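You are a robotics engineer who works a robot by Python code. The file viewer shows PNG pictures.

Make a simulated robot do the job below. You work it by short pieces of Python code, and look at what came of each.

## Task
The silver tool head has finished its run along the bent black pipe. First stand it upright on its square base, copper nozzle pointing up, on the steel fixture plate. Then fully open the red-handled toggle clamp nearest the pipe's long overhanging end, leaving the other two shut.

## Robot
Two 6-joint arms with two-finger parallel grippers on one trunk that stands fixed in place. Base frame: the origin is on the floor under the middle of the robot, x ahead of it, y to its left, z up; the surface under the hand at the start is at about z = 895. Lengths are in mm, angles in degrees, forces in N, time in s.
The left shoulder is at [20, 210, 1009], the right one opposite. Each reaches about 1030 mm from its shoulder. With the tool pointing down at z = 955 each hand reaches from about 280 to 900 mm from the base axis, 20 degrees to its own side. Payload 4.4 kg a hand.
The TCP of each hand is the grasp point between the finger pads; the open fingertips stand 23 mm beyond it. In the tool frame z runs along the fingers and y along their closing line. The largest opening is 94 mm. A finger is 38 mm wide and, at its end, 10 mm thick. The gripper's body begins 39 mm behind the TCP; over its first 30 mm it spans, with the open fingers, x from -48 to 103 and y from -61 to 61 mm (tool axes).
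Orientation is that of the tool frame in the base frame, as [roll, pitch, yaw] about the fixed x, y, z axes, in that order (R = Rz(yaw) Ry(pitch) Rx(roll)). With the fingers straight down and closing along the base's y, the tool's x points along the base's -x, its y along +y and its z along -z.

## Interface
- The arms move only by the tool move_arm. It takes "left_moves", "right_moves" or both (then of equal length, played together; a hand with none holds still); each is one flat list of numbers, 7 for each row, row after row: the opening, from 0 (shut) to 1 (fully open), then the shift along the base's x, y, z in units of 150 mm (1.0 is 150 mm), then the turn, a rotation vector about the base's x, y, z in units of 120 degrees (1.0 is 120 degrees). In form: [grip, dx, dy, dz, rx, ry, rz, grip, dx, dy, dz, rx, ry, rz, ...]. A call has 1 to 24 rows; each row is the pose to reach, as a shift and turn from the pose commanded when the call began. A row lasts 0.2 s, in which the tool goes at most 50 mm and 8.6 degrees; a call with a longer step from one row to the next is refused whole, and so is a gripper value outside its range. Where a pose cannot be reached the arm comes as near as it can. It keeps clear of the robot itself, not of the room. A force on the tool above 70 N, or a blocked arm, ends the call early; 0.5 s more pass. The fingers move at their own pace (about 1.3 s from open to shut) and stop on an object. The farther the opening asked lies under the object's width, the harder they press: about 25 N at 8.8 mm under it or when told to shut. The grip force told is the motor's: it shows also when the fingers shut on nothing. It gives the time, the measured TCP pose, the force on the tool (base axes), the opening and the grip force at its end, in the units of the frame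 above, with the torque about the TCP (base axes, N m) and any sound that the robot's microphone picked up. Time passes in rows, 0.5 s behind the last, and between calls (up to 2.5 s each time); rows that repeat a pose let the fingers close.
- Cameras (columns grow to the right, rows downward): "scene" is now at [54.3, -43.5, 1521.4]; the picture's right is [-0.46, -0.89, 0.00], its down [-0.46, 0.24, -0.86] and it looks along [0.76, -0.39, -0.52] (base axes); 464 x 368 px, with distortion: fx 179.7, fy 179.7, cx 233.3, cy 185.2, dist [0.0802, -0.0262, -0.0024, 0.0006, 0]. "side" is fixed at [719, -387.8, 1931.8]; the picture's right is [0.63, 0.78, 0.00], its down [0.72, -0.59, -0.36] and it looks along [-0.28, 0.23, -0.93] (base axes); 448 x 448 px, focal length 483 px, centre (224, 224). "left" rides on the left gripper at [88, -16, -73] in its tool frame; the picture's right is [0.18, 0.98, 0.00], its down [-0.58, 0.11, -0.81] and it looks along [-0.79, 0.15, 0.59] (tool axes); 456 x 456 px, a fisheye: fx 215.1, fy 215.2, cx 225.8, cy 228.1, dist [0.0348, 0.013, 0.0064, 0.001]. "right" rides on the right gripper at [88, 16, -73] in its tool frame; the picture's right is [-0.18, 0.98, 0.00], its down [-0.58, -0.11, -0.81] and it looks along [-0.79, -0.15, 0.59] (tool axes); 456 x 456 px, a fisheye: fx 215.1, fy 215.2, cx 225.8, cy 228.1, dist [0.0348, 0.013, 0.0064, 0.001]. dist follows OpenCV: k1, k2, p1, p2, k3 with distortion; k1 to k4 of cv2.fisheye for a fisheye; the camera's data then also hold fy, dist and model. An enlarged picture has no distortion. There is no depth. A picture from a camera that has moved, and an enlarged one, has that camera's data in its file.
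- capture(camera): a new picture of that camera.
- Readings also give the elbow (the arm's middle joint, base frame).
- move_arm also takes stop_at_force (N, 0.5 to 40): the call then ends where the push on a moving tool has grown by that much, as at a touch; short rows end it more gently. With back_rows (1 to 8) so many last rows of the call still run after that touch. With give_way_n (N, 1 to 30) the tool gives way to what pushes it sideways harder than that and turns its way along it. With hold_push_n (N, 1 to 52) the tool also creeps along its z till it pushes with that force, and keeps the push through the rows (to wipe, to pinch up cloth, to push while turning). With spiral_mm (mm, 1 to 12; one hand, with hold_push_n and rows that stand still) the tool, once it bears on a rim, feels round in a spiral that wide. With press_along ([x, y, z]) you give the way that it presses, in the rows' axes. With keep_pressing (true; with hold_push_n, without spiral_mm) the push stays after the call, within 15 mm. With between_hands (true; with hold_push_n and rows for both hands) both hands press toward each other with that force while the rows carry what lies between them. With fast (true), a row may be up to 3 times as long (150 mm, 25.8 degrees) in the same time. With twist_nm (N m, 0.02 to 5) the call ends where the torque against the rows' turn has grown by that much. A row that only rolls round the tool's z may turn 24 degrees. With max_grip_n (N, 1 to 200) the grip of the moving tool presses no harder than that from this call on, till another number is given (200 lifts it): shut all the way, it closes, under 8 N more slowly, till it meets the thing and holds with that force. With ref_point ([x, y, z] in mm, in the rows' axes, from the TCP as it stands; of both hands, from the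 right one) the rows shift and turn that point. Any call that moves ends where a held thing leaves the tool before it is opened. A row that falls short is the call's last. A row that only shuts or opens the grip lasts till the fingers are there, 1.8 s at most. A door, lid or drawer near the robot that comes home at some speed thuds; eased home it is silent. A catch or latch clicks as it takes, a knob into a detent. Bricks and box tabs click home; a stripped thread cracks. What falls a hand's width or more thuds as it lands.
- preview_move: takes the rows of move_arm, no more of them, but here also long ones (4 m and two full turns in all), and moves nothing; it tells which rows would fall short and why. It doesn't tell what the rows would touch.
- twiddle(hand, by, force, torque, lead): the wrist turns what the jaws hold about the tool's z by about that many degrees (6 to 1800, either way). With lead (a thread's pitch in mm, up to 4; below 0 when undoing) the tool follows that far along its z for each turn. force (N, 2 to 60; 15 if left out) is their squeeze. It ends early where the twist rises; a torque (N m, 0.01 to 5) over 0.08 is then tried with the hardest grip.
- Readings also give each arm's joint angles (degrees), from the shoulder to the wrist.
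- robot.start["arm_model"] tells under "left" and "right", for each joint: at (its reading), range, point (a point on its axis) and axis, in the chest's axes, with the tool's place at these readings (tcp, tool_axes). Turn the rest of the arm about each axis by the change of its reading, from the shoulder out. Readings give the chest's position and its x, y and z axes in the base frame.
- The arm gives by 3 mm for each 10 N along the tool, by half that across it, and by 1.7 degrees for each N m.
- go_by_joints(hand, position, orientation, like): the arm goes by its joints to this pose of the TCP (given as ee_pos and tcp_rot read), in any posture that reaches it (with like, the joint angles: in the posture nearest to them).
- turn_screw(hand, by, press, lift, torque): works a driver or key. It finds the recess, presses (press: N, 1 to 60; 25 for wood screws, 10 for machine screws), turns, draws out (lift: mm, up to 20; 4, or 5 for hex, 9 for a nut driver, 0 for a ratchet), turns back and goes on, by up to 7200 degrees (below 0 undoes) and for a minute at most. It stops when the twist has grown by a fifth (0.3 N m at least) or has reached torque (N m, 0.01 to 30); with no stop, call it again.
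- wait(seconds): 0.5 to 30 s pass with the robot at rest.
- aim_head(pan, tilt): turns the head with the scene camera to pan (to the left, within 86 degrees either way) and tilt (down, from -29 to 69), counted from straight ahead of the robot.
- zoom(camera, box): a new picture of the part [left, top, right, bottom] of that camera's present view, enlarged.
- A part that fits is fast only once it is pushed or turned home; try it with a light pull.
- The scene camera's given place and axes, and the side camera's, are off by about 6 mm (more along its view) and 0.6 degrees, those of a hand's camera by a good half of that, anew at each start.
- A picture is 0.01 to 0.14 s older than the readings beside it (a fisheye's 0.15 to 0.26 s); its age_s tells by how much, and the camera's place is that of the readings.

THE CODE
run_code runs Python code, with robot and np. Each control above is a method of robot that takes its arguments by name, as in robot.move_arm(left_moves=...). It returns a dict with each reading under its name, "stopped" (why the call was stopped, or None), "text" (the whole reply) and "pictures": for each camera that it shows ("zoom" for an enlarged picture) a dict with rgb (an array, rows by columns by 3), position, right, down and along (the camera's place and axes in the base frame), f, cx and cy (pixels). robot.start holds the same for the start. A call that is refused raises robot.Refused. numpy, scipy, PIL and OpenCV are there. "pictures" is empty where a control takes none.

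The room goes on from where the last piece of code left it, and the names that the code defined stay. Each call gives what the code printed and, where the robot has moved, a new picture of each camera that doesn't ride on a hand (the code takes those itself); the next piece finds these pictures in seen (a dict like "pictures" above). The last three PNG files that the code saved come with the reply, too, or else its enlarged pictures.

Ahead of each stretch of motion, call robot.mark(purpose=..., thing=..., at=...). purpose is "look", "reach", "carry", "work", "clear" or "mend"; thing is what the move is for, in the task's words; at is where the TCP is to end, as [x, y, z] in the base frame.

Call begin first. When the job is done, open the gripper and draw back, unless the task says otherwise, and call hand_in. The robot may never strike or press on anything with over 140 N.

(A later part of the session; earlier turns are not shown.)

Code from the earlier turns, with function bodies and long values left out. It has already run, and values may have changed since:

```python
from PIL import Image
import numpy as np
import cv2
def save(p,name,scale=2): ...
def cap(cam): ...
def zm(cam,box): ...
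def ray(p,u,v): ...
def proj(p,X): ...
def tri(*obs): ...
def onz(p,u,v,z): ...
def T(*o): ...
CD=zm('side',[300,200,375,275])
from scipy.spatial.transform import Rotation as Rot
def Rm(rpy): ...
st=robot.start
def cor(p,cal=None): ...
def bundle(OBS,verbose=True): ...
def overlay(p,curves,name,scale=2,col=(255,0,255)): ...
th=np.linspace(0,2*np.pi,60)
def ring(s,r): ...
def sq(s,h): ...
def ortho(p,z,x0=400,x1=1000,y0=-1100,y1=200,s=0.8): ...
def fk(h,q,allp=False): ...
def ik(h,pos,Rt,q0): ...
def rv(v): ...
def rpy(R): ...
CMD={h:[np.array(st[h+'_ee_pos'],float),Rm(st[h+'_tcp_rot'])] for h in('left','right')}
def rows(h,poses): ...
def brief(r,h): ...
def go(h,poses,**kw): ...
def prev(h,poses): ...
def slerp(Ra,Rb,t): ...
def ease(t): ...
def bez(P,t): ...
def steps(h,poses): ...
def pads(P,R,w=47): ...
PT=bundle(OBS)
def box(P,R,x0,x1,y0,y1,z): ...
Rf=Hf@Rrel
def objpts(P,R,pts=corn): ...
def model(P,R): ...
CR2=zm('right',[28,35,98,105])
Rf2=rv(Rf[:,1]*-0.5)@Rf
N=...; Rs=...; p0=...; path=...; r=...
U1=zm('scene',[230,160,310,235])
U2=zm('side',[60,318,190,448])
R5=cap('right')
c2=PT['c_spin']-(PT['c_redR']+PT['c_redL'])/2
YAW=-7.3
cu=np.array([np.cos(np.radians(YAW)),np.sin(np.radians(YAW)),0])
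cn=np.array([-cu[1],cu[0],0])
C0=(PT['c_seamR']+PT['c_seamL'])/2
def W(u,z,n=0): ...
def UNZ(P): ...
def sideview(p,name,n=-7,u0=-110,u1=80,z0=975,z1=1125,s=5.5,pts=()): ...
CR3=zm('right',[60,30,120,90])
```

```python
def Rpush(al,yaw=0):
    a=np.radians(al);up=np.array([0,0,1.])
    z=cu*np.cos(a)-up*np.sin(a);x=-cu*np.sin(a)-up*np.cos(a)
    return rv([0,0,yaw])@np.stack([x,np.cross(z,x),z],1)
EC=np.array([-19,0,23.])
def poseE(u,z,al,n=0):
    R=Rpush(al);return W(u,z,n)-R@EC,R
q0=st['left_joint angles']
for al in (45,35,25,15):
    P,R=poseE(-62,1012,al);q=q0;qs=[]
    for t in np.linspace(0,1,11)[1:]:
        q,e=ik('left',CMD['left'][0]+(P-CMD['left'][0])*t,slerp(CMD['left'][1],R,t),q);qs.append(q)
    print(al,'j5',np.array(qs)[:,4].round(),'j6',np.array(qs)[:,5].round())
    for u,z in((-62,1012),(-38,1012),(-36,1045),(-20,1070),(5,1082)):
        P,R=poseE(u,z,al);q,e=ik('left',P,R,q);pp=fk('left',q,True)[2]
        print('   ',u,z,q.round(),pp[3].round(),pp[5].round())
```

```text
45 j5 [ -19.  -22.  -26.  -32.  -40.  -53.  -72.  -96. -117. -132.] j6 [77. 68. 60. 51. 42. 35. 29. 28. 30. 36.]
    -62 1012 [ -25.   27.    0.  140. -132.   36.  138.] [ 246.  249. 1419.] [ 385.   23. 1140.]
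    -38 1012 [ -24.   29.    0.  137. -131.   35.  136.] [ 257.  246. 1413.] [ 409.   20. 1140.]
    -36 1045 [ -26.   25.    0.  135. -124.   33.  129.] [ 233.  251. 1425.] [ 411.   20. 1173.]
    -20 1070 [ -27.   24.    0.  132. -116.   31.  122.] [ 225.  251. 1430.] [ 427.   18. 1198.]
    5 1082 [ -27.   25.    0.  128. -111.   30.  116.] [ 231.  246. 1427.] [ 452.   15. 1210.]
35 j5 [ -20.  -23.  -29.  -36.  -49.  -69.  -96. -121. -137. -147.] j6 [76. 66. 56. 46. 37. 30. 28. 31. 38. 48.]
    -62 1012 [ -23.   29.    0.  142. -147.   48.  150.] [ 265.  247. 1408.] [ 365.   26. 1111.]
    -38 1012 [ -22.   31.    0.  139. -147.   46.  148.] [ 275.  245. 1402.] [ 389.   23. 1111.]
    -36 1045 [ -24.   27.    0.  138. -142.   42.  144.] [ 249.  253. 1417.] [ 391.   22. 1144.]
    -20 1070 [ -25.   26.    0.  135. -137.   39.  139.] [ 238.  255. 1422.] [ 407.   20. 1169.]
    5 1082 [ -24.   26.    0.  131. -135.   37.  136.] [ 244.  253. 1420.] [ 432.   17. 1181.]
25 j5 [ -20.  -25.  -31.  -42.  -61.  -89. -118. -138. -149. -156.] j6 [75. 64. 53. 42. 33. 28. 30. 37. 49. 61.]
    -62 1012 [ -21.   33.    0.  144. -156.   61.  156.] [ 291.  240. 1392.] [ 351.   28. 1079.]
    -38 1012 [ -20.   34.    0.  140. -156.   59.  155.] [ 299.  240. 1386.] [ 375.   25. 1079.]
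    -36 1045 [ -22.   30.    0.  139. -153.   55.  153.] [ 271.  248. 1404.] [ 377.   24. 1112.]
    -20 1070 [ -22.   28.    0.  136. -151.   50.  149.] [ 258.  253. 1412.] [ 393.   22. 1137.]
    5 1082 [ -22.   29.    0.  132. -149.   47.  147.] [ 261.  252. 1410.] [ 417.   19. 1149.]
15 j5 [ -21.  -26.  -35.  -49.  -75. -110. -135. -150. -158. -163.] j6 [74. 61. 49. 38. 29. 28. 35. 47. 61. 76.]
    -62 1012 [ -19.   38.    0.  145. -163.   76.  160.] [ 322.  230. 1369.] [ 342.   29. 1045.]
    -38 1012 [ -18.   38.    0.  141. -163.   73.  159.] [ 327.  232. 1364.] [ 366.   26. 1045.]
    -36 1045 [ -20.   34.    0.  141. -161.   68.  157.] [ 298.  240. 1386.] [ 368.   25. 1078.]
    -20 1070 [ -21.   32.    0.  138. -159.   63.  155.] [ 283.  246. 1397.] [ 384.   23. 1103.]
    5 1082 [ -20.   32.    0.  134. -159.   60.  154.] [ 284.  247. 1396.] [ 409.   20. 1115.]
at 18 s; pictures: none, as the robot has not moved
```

```python
up=np.array([0,0,1.])
def Rside(al,yaw):
    a=np.radians(al)
    z=-cn*np.cos(a)-up*np.sin(a);x=-cu
    return rv([0,0,yaw])@np.stack([x,np.cross(z,x),z],1)
print(Rside(15,0))
ES=np.array([-19,-10,11.])
def pipedist(P): d=P-W(64,976);d=d-cn*(d@cn);return np.linalg.norm(d)-30
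for al,yw in ((15,0),(20,15),(25,20),(20,30),(30,15)):
    R=Rside(al,yw);P=W(-38,1015,35)-R@ES;q=q0;qs=[]
    for t in np.linspace(0,1,11)[1:]:
        q,e=ik('left',CMD['left'][0]+(P-CMD['left'][0])*t,slerp(CMD['left'][1],R,t),q);qs.append(q)
    print(al,yw,np.degrees(Rot.from_matrix(R@CMD['left'][1].T).magnitude()).round(),'j5',np.array(qs)[:,4].round(),'j6',np.array(qs)[:,5].round())
    for u,z in((-38,1015),(-36,1045),(-20,1070),(5,1082)):
        P=W(u,z)-R@ES;q,e=ik('left',P,R,q);pp=fk('left',q,True)[2]
        print('   ',u,z,q.round(),pp[3].round(),pp[5].round(),'wrist-pipe',pipedist(pp[5]).round(),'flange-pipe',pipedist(P-R[:,2]*80).round())
L1=cap('left');L1['cam']='left';D1=cap('side');D1['cam']='side'
cv=[np.array([W(64+30*np.cos(t),976+30*np.sin(t),n) for t in th]) for n in(40,100,200,300)]
overlay(L1,cv,'a.png');overlay(D1,cv,'b.png')
```

```text
[[-0.99189444  0.03288674 -0.12273499]
 [ 0.12706461  0.25672117 -0.95809646]
 [ 0.         -0.96592583 -0.25881905]]
15 0 75.0 j5 [-10.  -4.   4.  12.  20.  30.  39.  48.  56.  63.] j6 [80. 75. 69. 65. 62. 60. 60. 61. 63. 67.]
    -38 1015 [ -7.  40.   0. 101.  65.  65. -42.] [ 347.  286. 1337.] [ 567.  186. 1054.] wrist-pipe 114.0 flange-pipe 102.0
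    -36 1045 [ -8.  37.   0. 100.  64.  65. -39.] [ 332.  287. 1352.] [ 569.  185. 1084.] wrist-pipe 131.0 flange-pipe 115.0
    -20 1070 [ -9.  36.   0.  96.  63.  67. -34.] [ 326.  284. 1357.] [ 585.  183. 1109.] wrist-pipe 138.0 flange-pipe 119.0
    5 1082 [-10.  38.   0.  91.  62.  68. -30.] [ 334.  278. 1351.] [ 610.  180. 1121.] wrist-pipe 135.0 flange-pipe 113.0
20 15 72.0 j5 [-11.  -6.   1.   8.  17.  27.  38.  50.  61.  72.] j6 [79. 72. 65. 59. 54. 50. 47. 47. 48. 52.]
    -38 1015 [ -8.  35.   0. 108.  75.  49. -45.] [ 320.  293. 1361.] [ 520.  176. 1070.] wrist-pipe 161.0 flange-pipe 126.0
    -36 1045 [-10.  32.   0. 107.  73.  49. -40.] [ 302.  294. 1376.] [ 522.  176. 1100.] wrist-pipe 176.0 flange-pipe 138.0
    -20 1070 [-11.  31.   0. 104.  70.  50. -34.] [ 295.  291. 1382.] [ 537.  174. 1125.] wrist-pipe 181.0 flange-pipe 141.0
    5 1082 [-11.  33.   0.  99.  68.  51. -30.] [ 302.  285. 1377.] [ 562.  171. 1137.] wrist-pipe 173.0 flange-pipe 132.0
25 20 69.0 j5 [-12.  -7.  -1.   5.  13.  22.  34.  46.  59.  72.] j6 [79. 72. 65. 58. 52. 46. 43. 41. 41. 44.]
    -38 1015 [-10.  33.   0. 110.  75.  41. -42.] [ 306.  290. 1373.] [ 506.  167. 1085.] wrist-pipe 180.0 flange-pipe 134.0
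    -36 1045 [-12.  30.   0. 109.  72.  42. -36.] [ 286.  290. 1387.] [ 508.  166. 1115.] wrist-pipe 196.0 flange-pipe 147.0
    -20 1070 [-13.  29.   0. 106.  68.  42. -29.] [ 279.  287. 1393.] [ 523.  164. 1140.] wrist-pipe 200.0 flange-pipe 150.0
    5 1082 [-13.  31.   0. 101.  65.  43. -24.] [ 287.  281. 1389.] [ 548.  161. 1152.] wrist-pipe 193.0 flange-pipe 142.0
20 30 77.0 j5 [-12.  -7.  -1.   6.  15.  26.  41.  58.  75.  90.] j6 [78. 70. 61. 53. 46. 39. 36. 34. 37. 42.]
    -38 1015 [ -8.  33.   0. 115.  95.  40. -58.] [ 307.  300. 1370.] [ 476.  159. 1070.] wrist-pipe 199.0 flange-pipe 144.0
    -36 1045 [-10.  30.   0. 114.  92.  39. -51.] [ 286.  300. 1386.] [ 478.  159. 1100.] wrist-pipe 211.0 flange-pipe 155.0
    -20 1070 [-11.  29.   0. 110.  87.  38. -43.] [ 277.  296. 1393.] [ 493.  157. 1125.] wrist-pipe 212.0 flange-pipe 155.0
    5 1082 [-12.  30.   0. 106.  83.  38. -38.] [ 283.  290. 1390.] [ 518.  154. 1137.] wrist-pipe 201.0 flange-pipe 145.0
30 15 63.0 j5 [-12.  -7.  -2.   4.  11.  19.  28.  39.  50.  61.] j6 [80. 73. 67. 60. 55. 50. 46. 44. 43. 44.]
    -38 1015 [-12.  33.   0. 108.  64.  42. -32.] [ 302.  281. 1378.] [ 521.  164. 1100.] wrist-pipe 176.0 flange-pipe 131.0
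    -36 1045 [-13.  30.   0. 107.  61.  43. -27.] [ 284.  282. 1391.] [ 523.  164. 1130.] wrist-pipe 194.0 flange-pipe 146.0
    -20 1070 [-15.  30.   0. 103.  57.  44. -21.] [ 279.  280. 1395.] [ 539.  162. 1155.] wrist-pipe 201.0 flange-pipe 150.0
    5 1082 [-15.  31.   0.  98.  55.  46. -17.] [ 287.  273. 1390.] [ 564.  159. 1167.] wrist-pipe 196.0 flange-pipe 144.0
at 18 s; pictures: a.png, b.png
```

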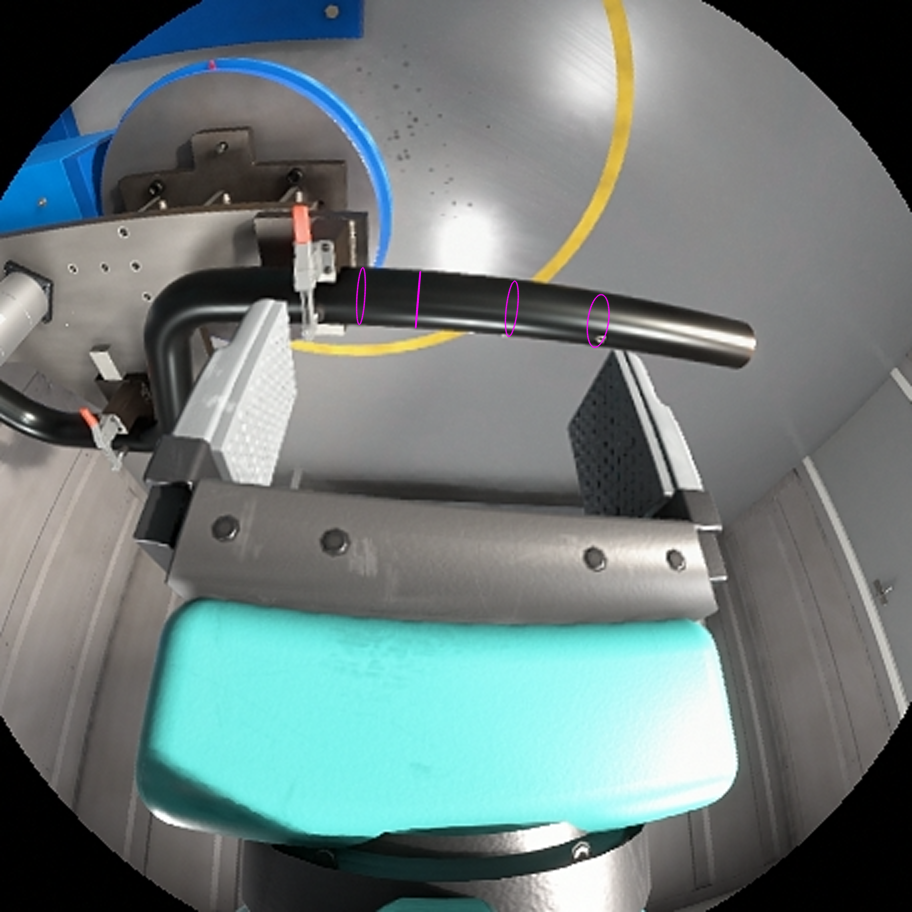

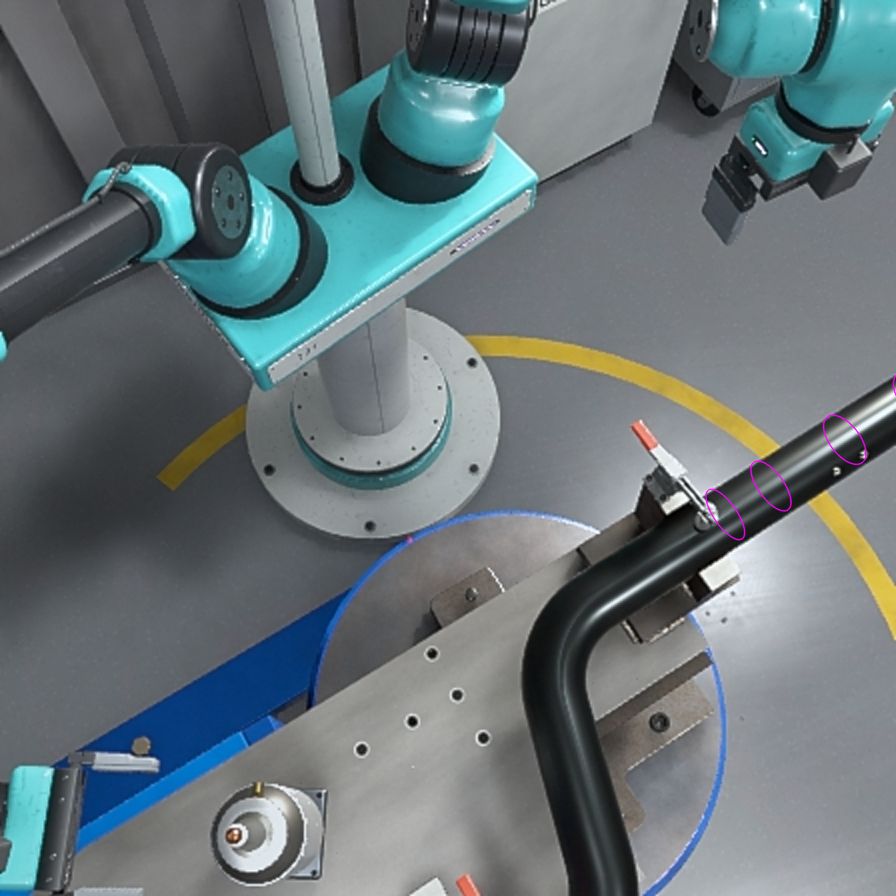

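```python
Rc=Rside(14,4)
Pu=W(-35,1012,0)-Rc@ES
p0,Rs=CMD['left'];N=18
path=[(max(0,1-i/8),bez([p0,p0+[0,0,-130],Pu+cn*135+[0,0,2],Pu],ease(i/N)),slerp(Rs,Rc,ease(i/(N-3)))) for i in range(1,N+1)]
def dbox(P):
    q=UNZ(P);lo=np.array([-55,-8,1021]);hi=np.array([25,8,1045]);return np.linalg.norm(np.maximum(0,np.maximum(lo-q,q-hi)))
print([round(min(dbox(P+R@[a,b*(10+47*g),c]) for a in(-19,0,19) for b in(-1,1) for c in(23,10,0,-20))) for g,P,R in path])
steps('left',path);t=robot.preview_move(left_moves=rows('left',path))['text'];print(t)
assert 'every row is in reach' in t
robot.mark(purpose='reach',thing='red handle of the toggle clamp nearest the overhanging end',at=[float(x) for x in Pu])
r=go('left',path);print(Pu,rpy(Rc))
def fing(r):
    P=np.array(r['left_ee_pos']);R=Rm(r['left_tcp_rot'])
    return np.array([P+R@[a,b,23] for a,b in((-19,-10),(19,-10),(19,10),(-19,10),(-19,-10))])
def look(r):
    global CR4,CL4,CD4
    CR4=zm('right',[50,20,120,95]);CR4['cam']='right'
    sideview(CR4,'a.png',pts=[[UNZ(p)[[0,2]] for p in fing(r)]])
    CL4=zm('left',[140,110,330,300]);CL4['cam']='left'
    overlay(CL4,[fing(r),PT['c_redR'][None],PT['c_redL'][None],PT['c_s3'][None]],'b.png')
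    CD4=zm('side',[290,180,390,280]);CD4['cam']='side';overlay(CD4,[fing(r)],'c.png')
look(r)
```

```text
[228, 222, 211, 195, 176, 155, 134, 113, 95, 80, 67, 54, 39, 23, 11, 9, 8, 6]
max step 30.2 7.6
every row is in reach
t 21.9 stopped: None {'ee_pos': [547.7, 12.2, 1004.3], 'tcp_rot': [-103.9, -0.1, 176.8], 'force': [-0.5, -0.1, 0.2], 'wrist_torque': [-0.03, -0.03, -0.01], 'gripper_width': 0.0, 'finger_force': 19.2, 'joint angles': [-6.5, 39.5, 0.0, 102.4, 69.3, 62.4, -44.5], 'elbow': [347.7, 288.2, 1333.7]}
left joints allow a turn about the tool's z of [120.0, -210.0]
[ 547.2592612    14.25292261 1004.95818359] [-104.     0.   176.7]
at 22 s; pictures: scene, side, a.png, b.png, c.png
```

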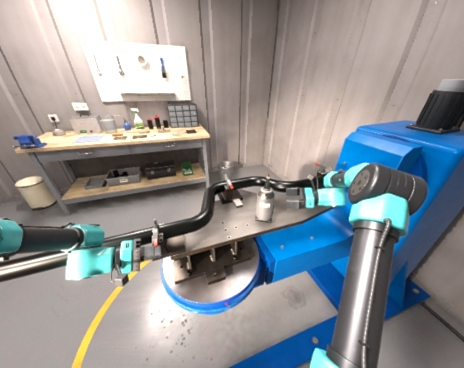

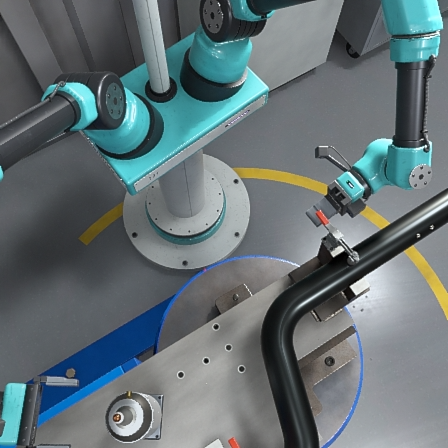

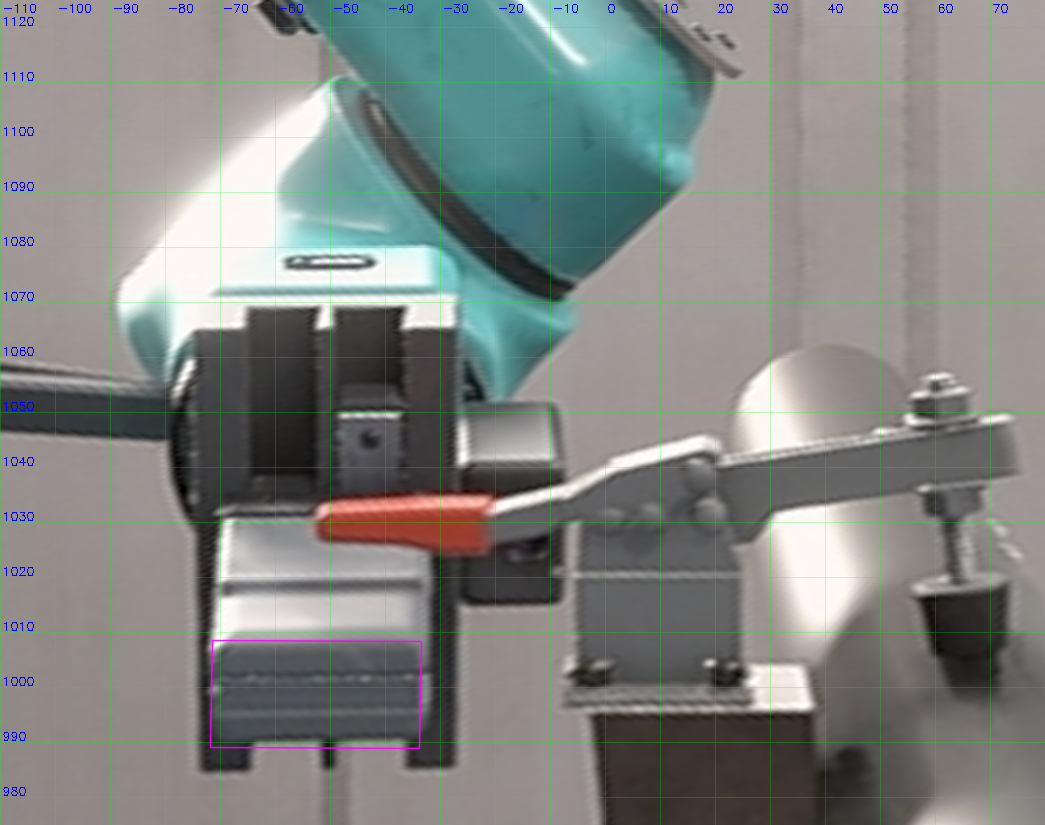

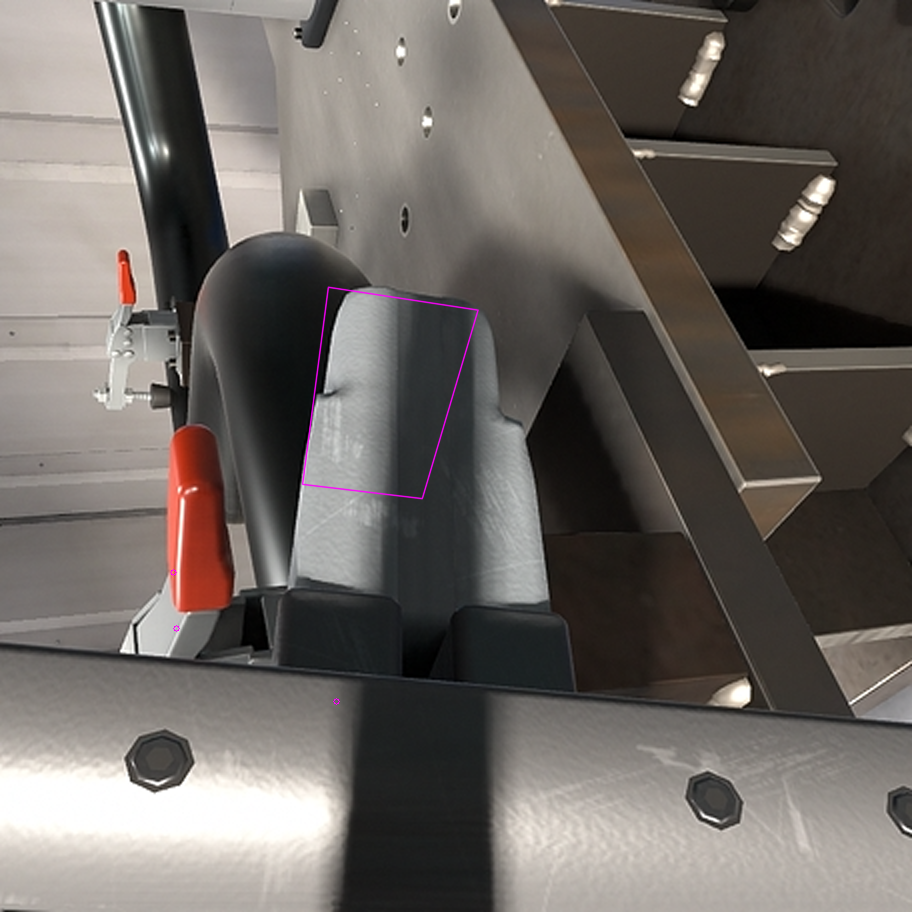

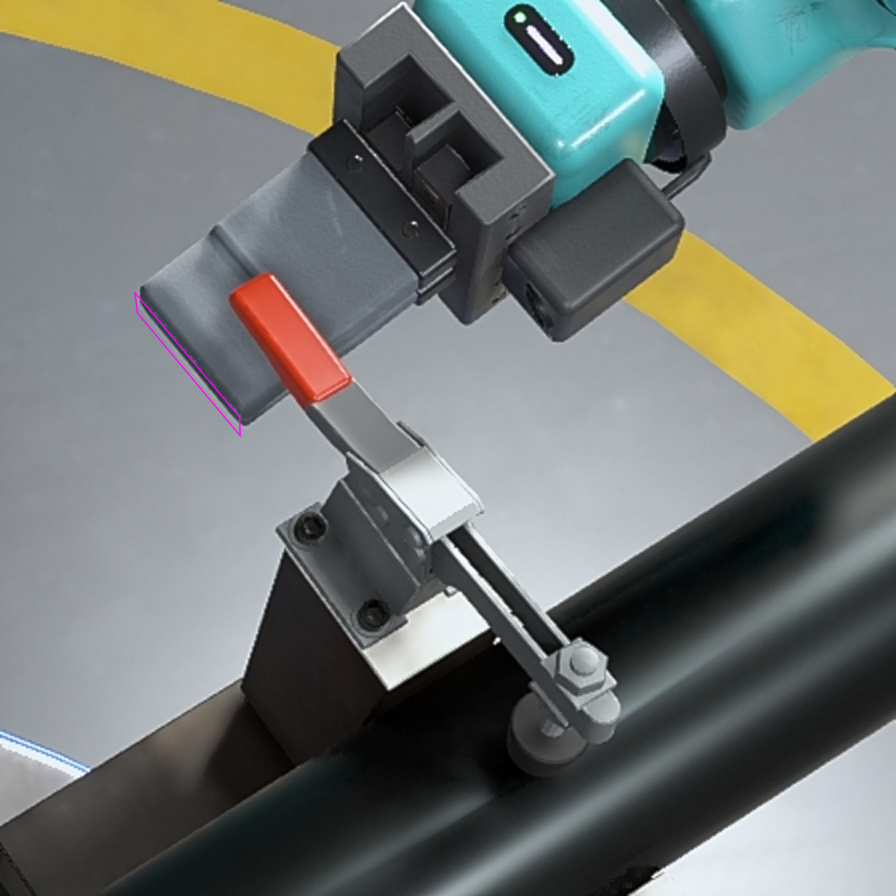

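```python
def arcP(deg,c=(8,1030),rad=46,n=0): a=np.radians(deg);return W(c[0]-rad*np.cos(a),c[1]+rad*np.sin(a),n)-Rc@ES
path=[(0,W(-37,1017)-Rc@ES,Rc)]+[(0,arcP(d),Rc) for d in np.arange(-10,36,5)]
robot.mark(purpose='work',thing='red handle of the toggle clamp nearest the overhanging end',at=[float(x) for x in path[-1][1]])
r=go('left',path,stop_at_force=35)
look(r)
```

```text
t 24.1 stopped: stopped in row 8 (left hand): the force on the tool changed by as much as was asked; the commanded pose now lies on the row's line, as far along as the tool got {'ee_pos': [543.3, 13.7, 1024.8], 'tcp_rot': [-104.3, -0.7, 176.6], 'force': [-0.1, -0.2, 0.0], 'wrist_torque': [-0.01, -0.01, -0.01], 'gripper_width': 0.0, 'finger_force': 19.7, 'joint angles': [-7.4, 37.4, 0.0, 102.7, 68.6, 62.5, -41.6], 'elbow': [334.0, 290.1, 1348.7]}
left joints allow a turn about the tool's z of [130.0, -210.0]
stopped in row 8 (left hand) the force on the tool changed by as much as was asked; the commanded pose now lies on the row's line, as far along as the tool got
at 24 s; pictures: scene, side, a.png, b.png, c.png
```

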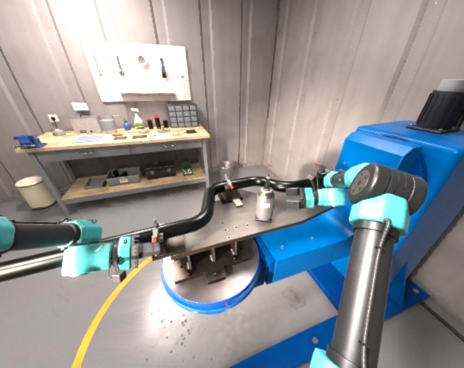

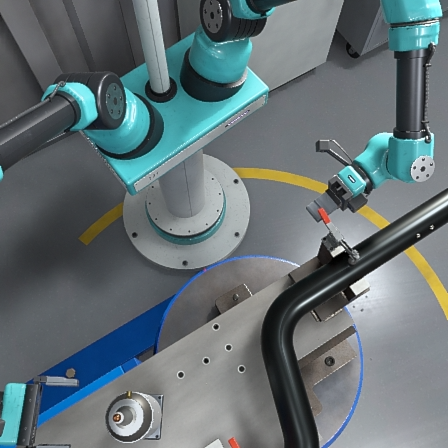

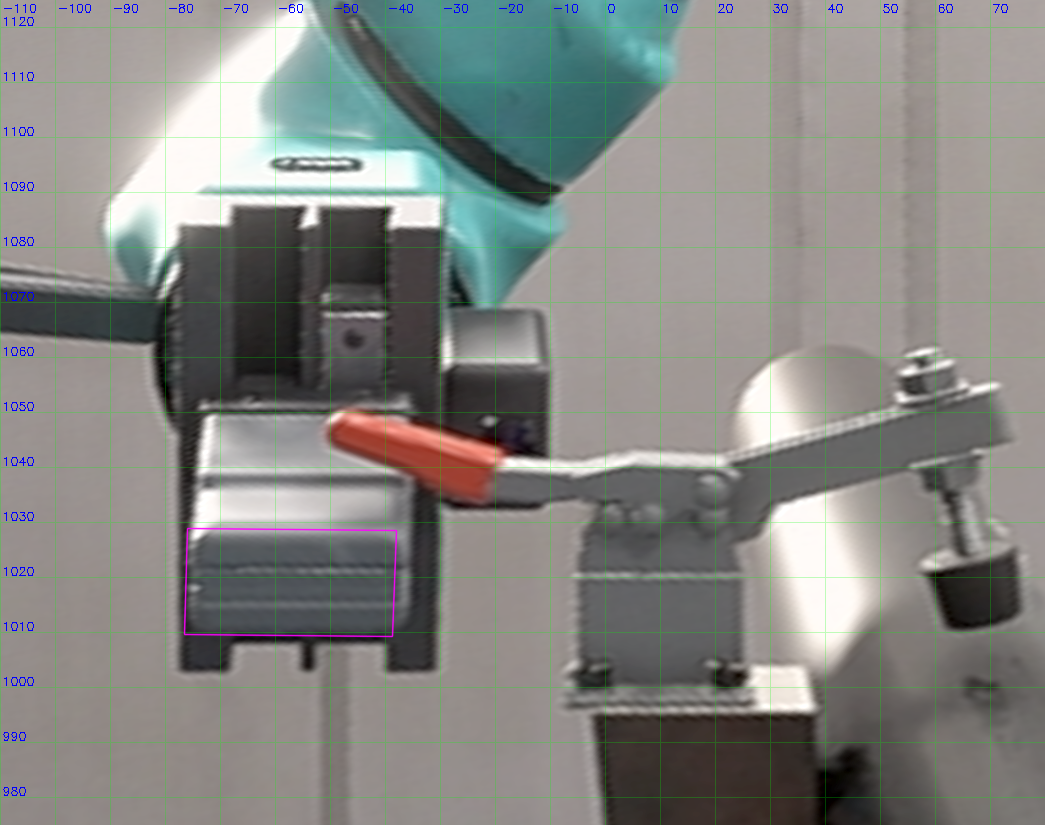

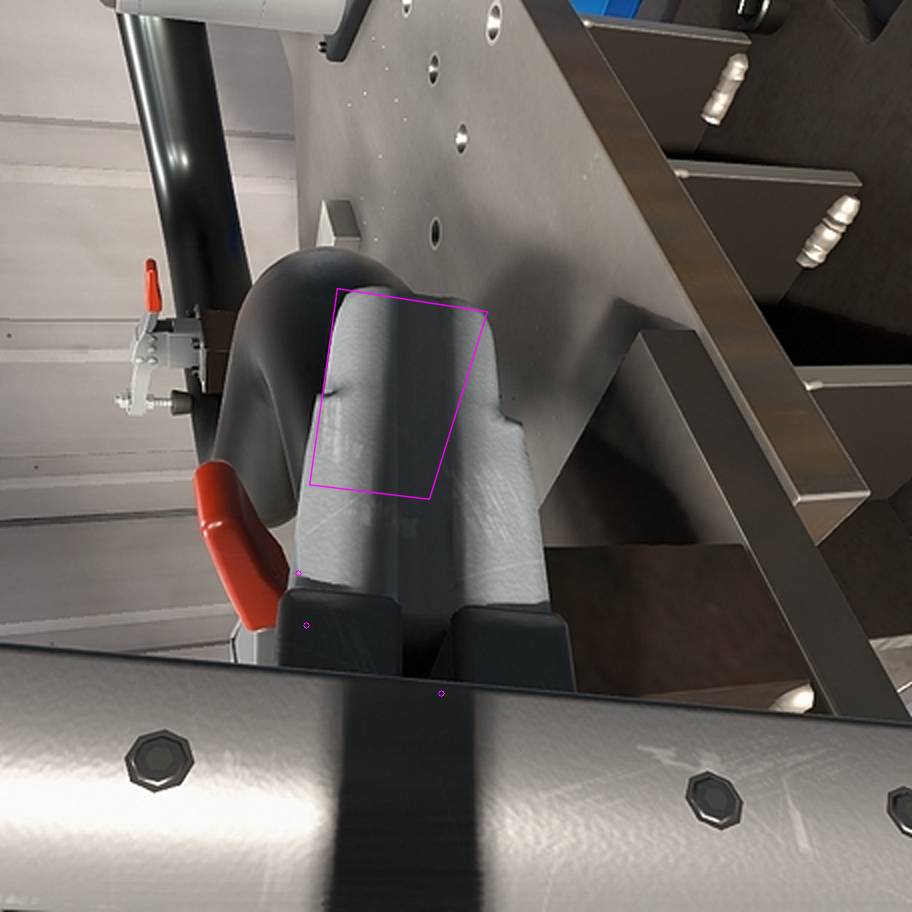

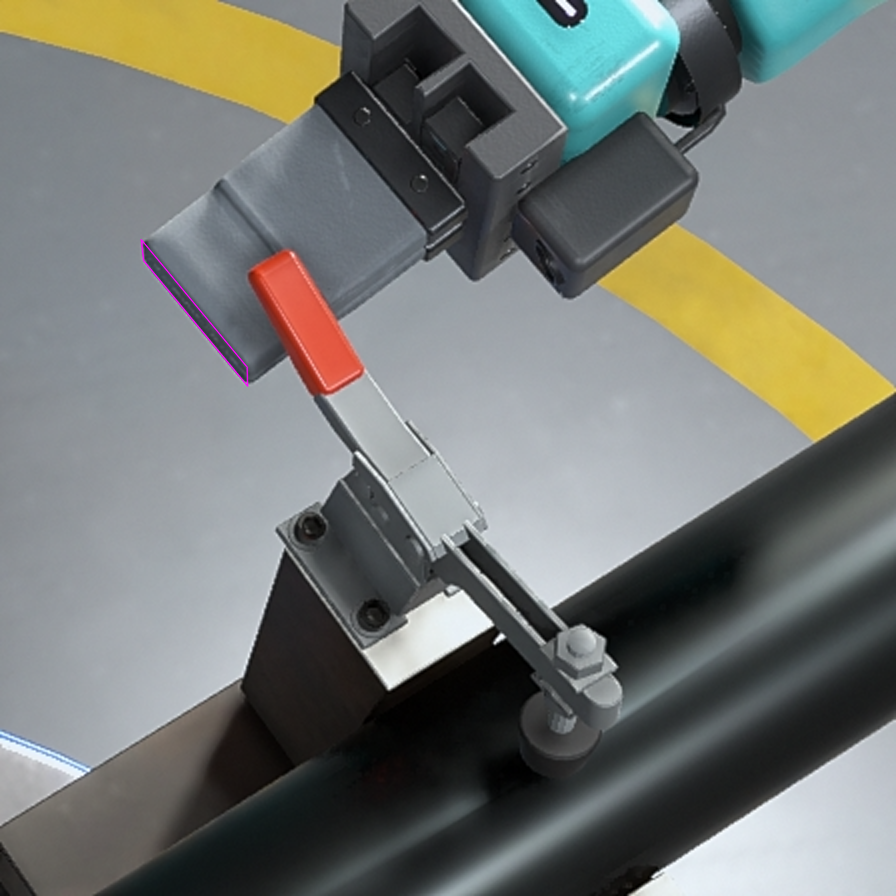

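```python
path=[(0,arcP(d,(6.5,1029.5),46),Rc) for d in np.arange(10,101,5)]
robot.mark(purpose='work',thing='red handle of the toggle clamp nearest the overhanging end',at=[float(x) for x in arcP(70,(6.5,1029.5),46)])
r=go('left',path,stop_at_force=12)
print(UNZ(np.array(r['left_ee_pos'])+Rm(r['left_tcp_rot'])@ES))
look(r)
```

```text
t 27.1 stopped: stopped in row 12 (left hand): the force on the tool changed by as much as was asked; the commanded pose now lies on the row's line, as far along as the tool got {'ee_pos': [559.8, 13.2, 1060.4], 'tcp_rot': [-103.8, 0.1, 176.4], 'force': [-3.5, 0.8, -5.2], 'wrist_torque': [0.05, 0.04, 0.02], 'gripper_width': 0.0, 'finger_force': 19.6, 'joint angles': [-8.6, 35.7, 0.0, 98.9, 67.0, 64.2, -36.6], 'elbow': [324.5, 290.8, 1358.0]}
left joints allow a turn about the tool's z of [130.0, -210.0]
stopped in row 12 (left hand) the force on the tool changed by as much as was asked; the commanded pose now lies on the row's line, as far along as the tool got
[-2.2500e+01  5.0000e-01  1.0675e+03]
at 27 s; pictures: scene, side, a.png, b.png, c.png
```

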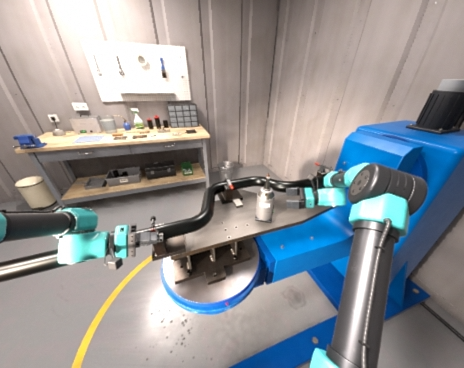

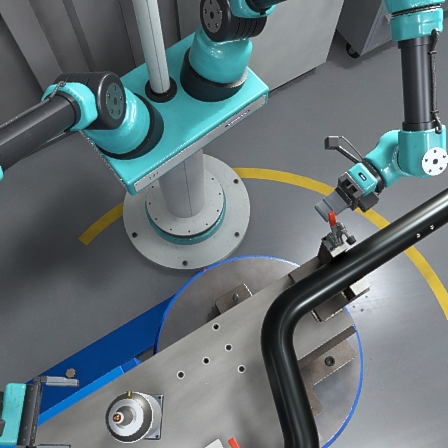

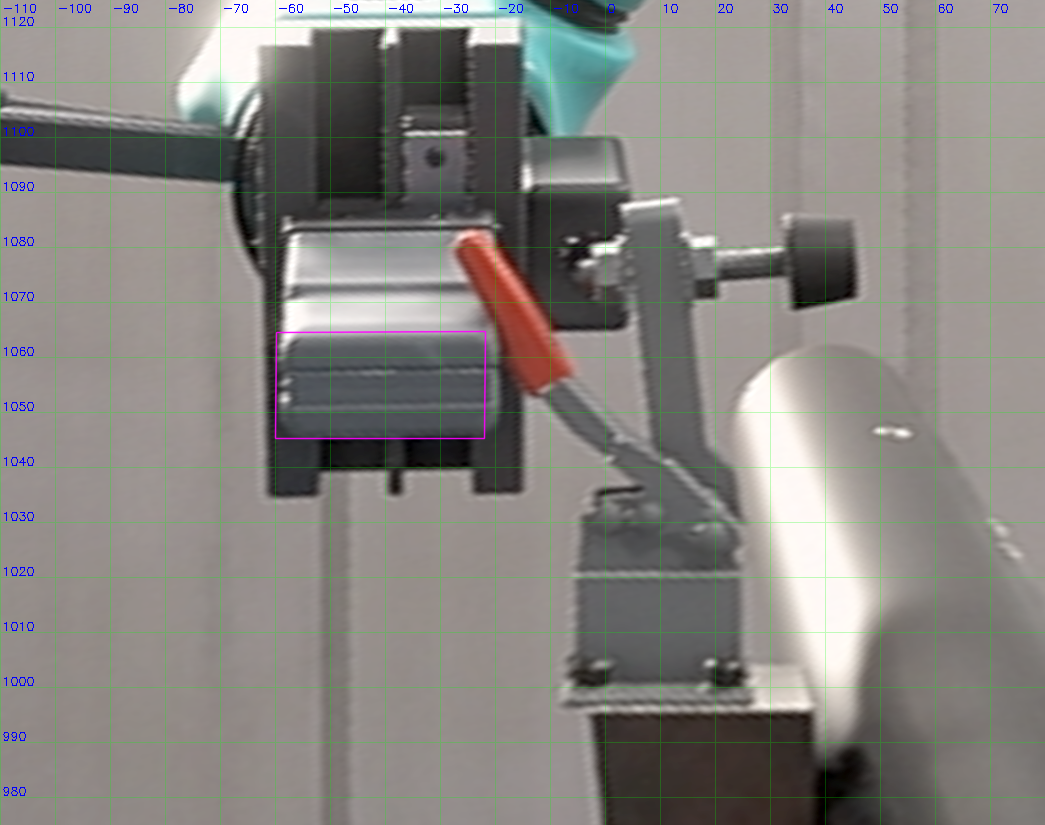

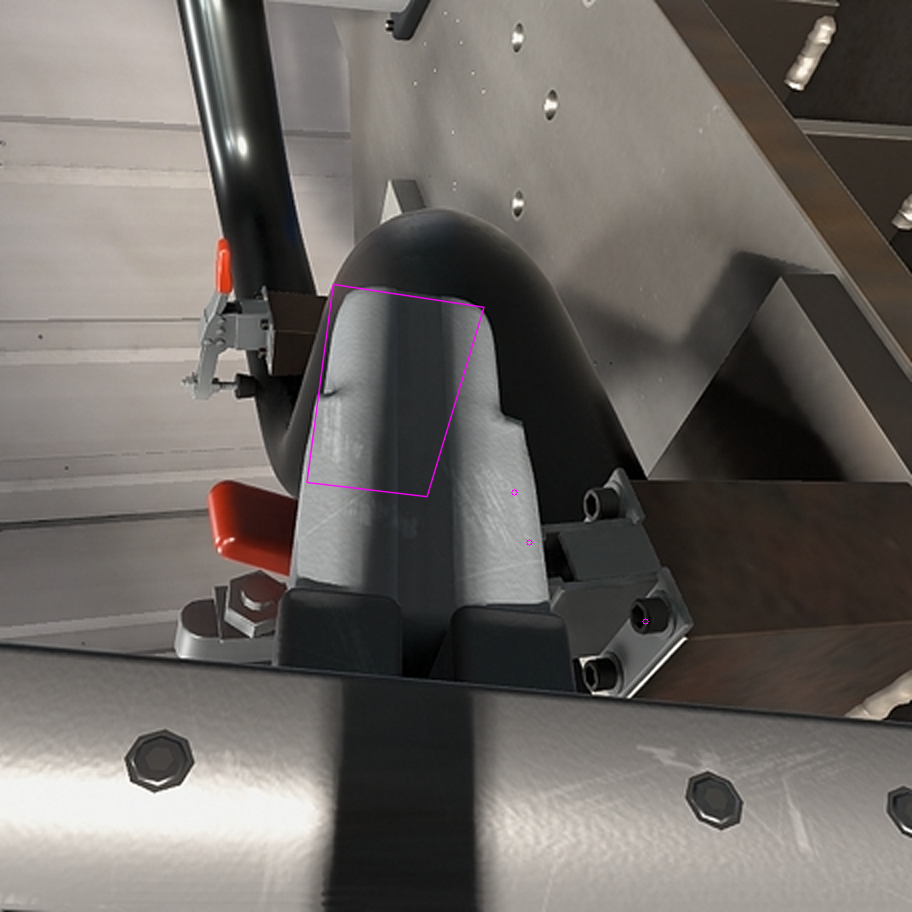

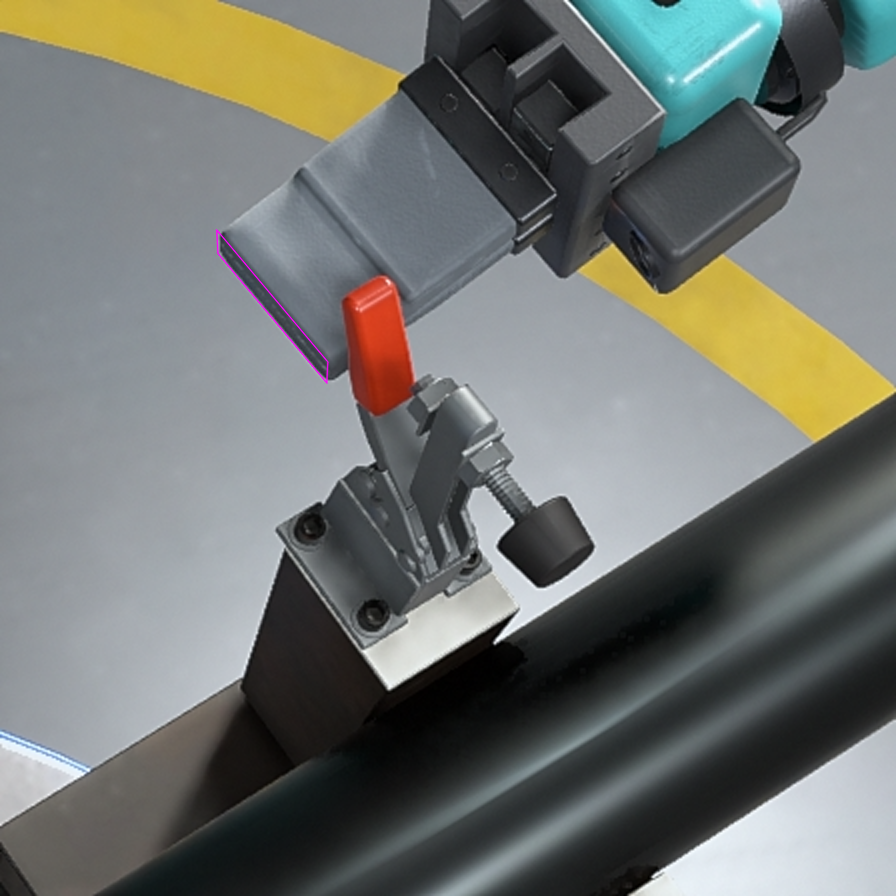

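```python
p0,Rs=CMD['left'];N=10
Pend=p0-cu*65+cn*75+[0,0,35]
path=[(float(np.clip((i-4)/6,0,1)),bez([p0,p0-cu*40+cn*8+[0,0,-14],Pend],ease(i/N)),Rs) for i in range(1,N+1)]
t=robot.preview_move(left_moves=rows('left',path))['text'];print(t)
assert 'every row is in reach' in t
robot.mark(purpose='clear',thing='toggle clamp nearest the overhanging end',at=[float(x) for x in Pend])
r=go('left',path)
CR5=zm('right',[50,20,120,95]);CR5['cam']='right';sideview(CR5,'a.png')
save(zm('scene',[130,140,345,275]),'b.png')
save(cap('right'),'c.png')
```

```text
every row is in reach
t 29.3 stopped: None {'ee_pos': [505.3, 96.5, 1095.5], 'tcp_rot': [-103.6, 0.8, 176.9], 'force': [1.0, -0.4, 0.8], 'wrist_torque': [-0.01, -0.03, 0.05], 'gripper_width': 93.7, 'finger_force': 0.0, 'joint angles': [-2.4, 24.9, 0.0, 107.3, 63.3, 68.8, -37.0], 'elbow': [254.8, 339.5, 1393.5]}
left joints allow a turn about the tool's z of [130.0, -210.0]
at 29 s; pictures: scene, side, a.png, b.png, c.png
```

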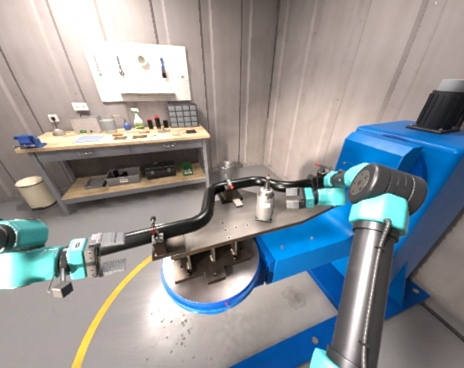

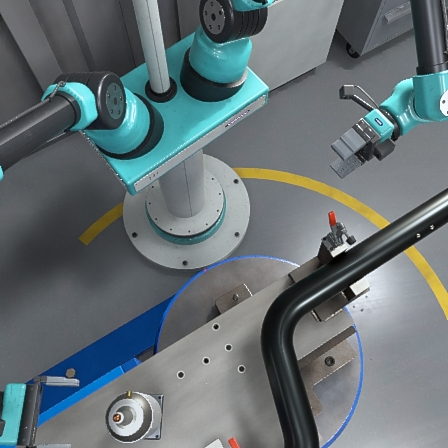

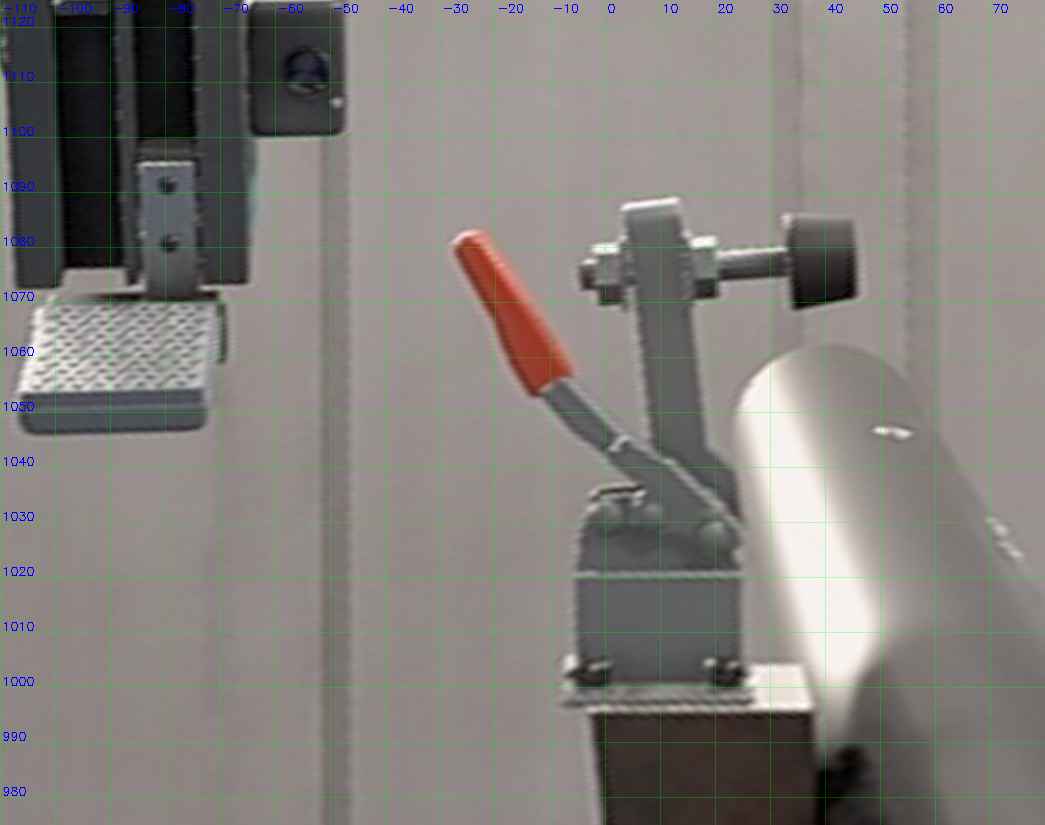

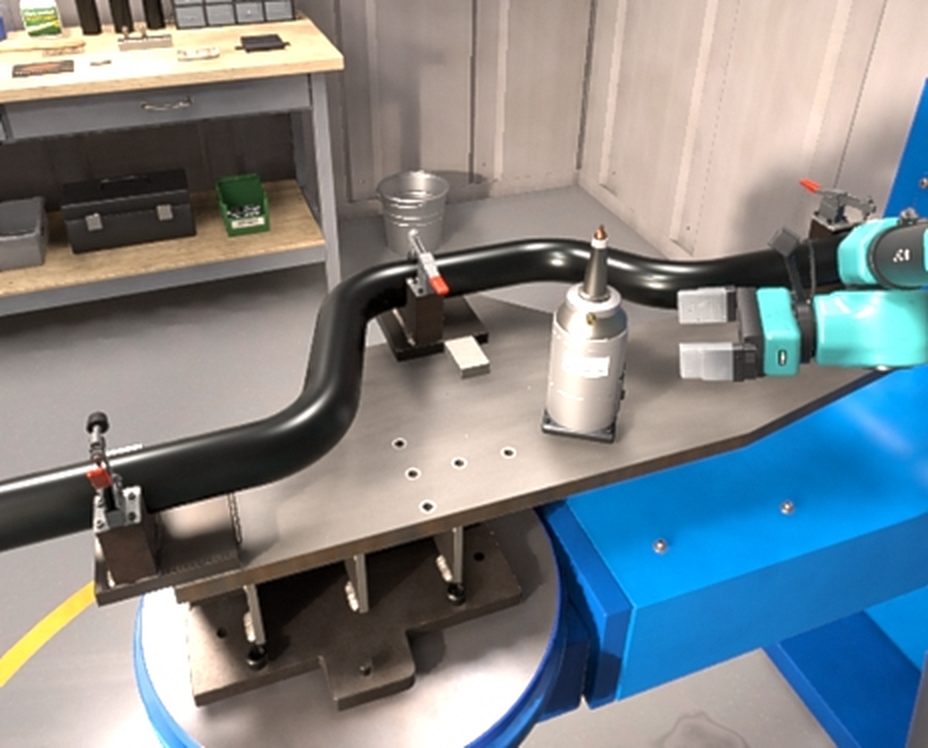

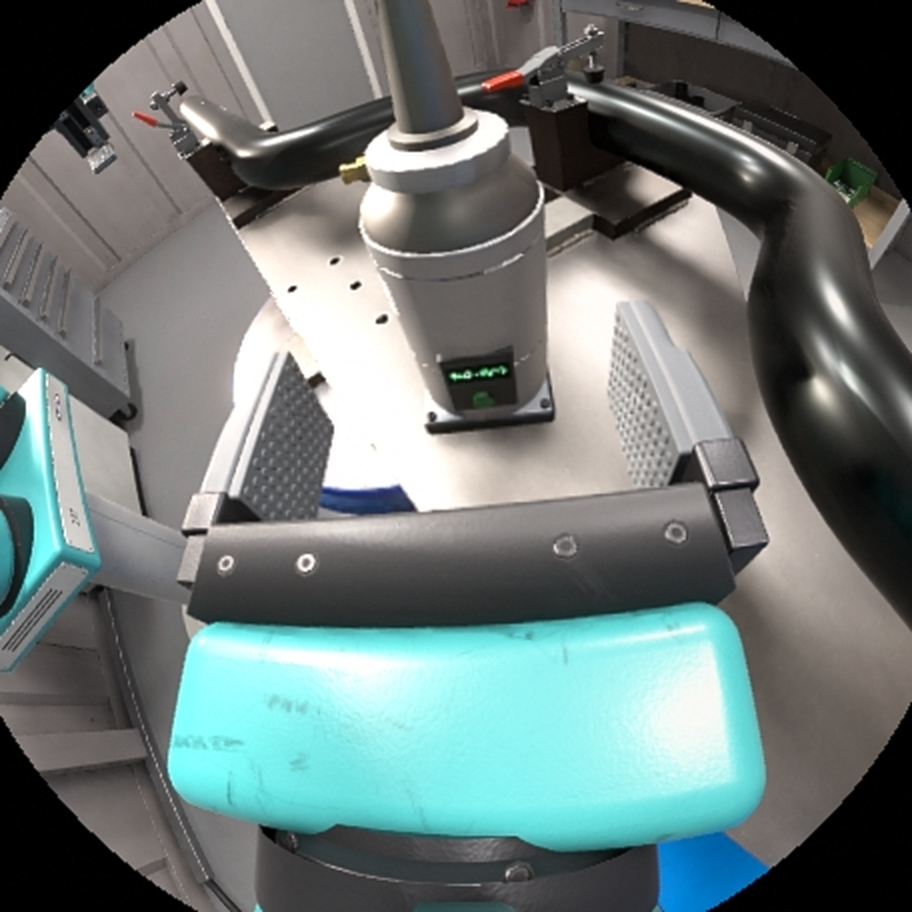

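Request:
hand_in()

```text
Handed in.
```

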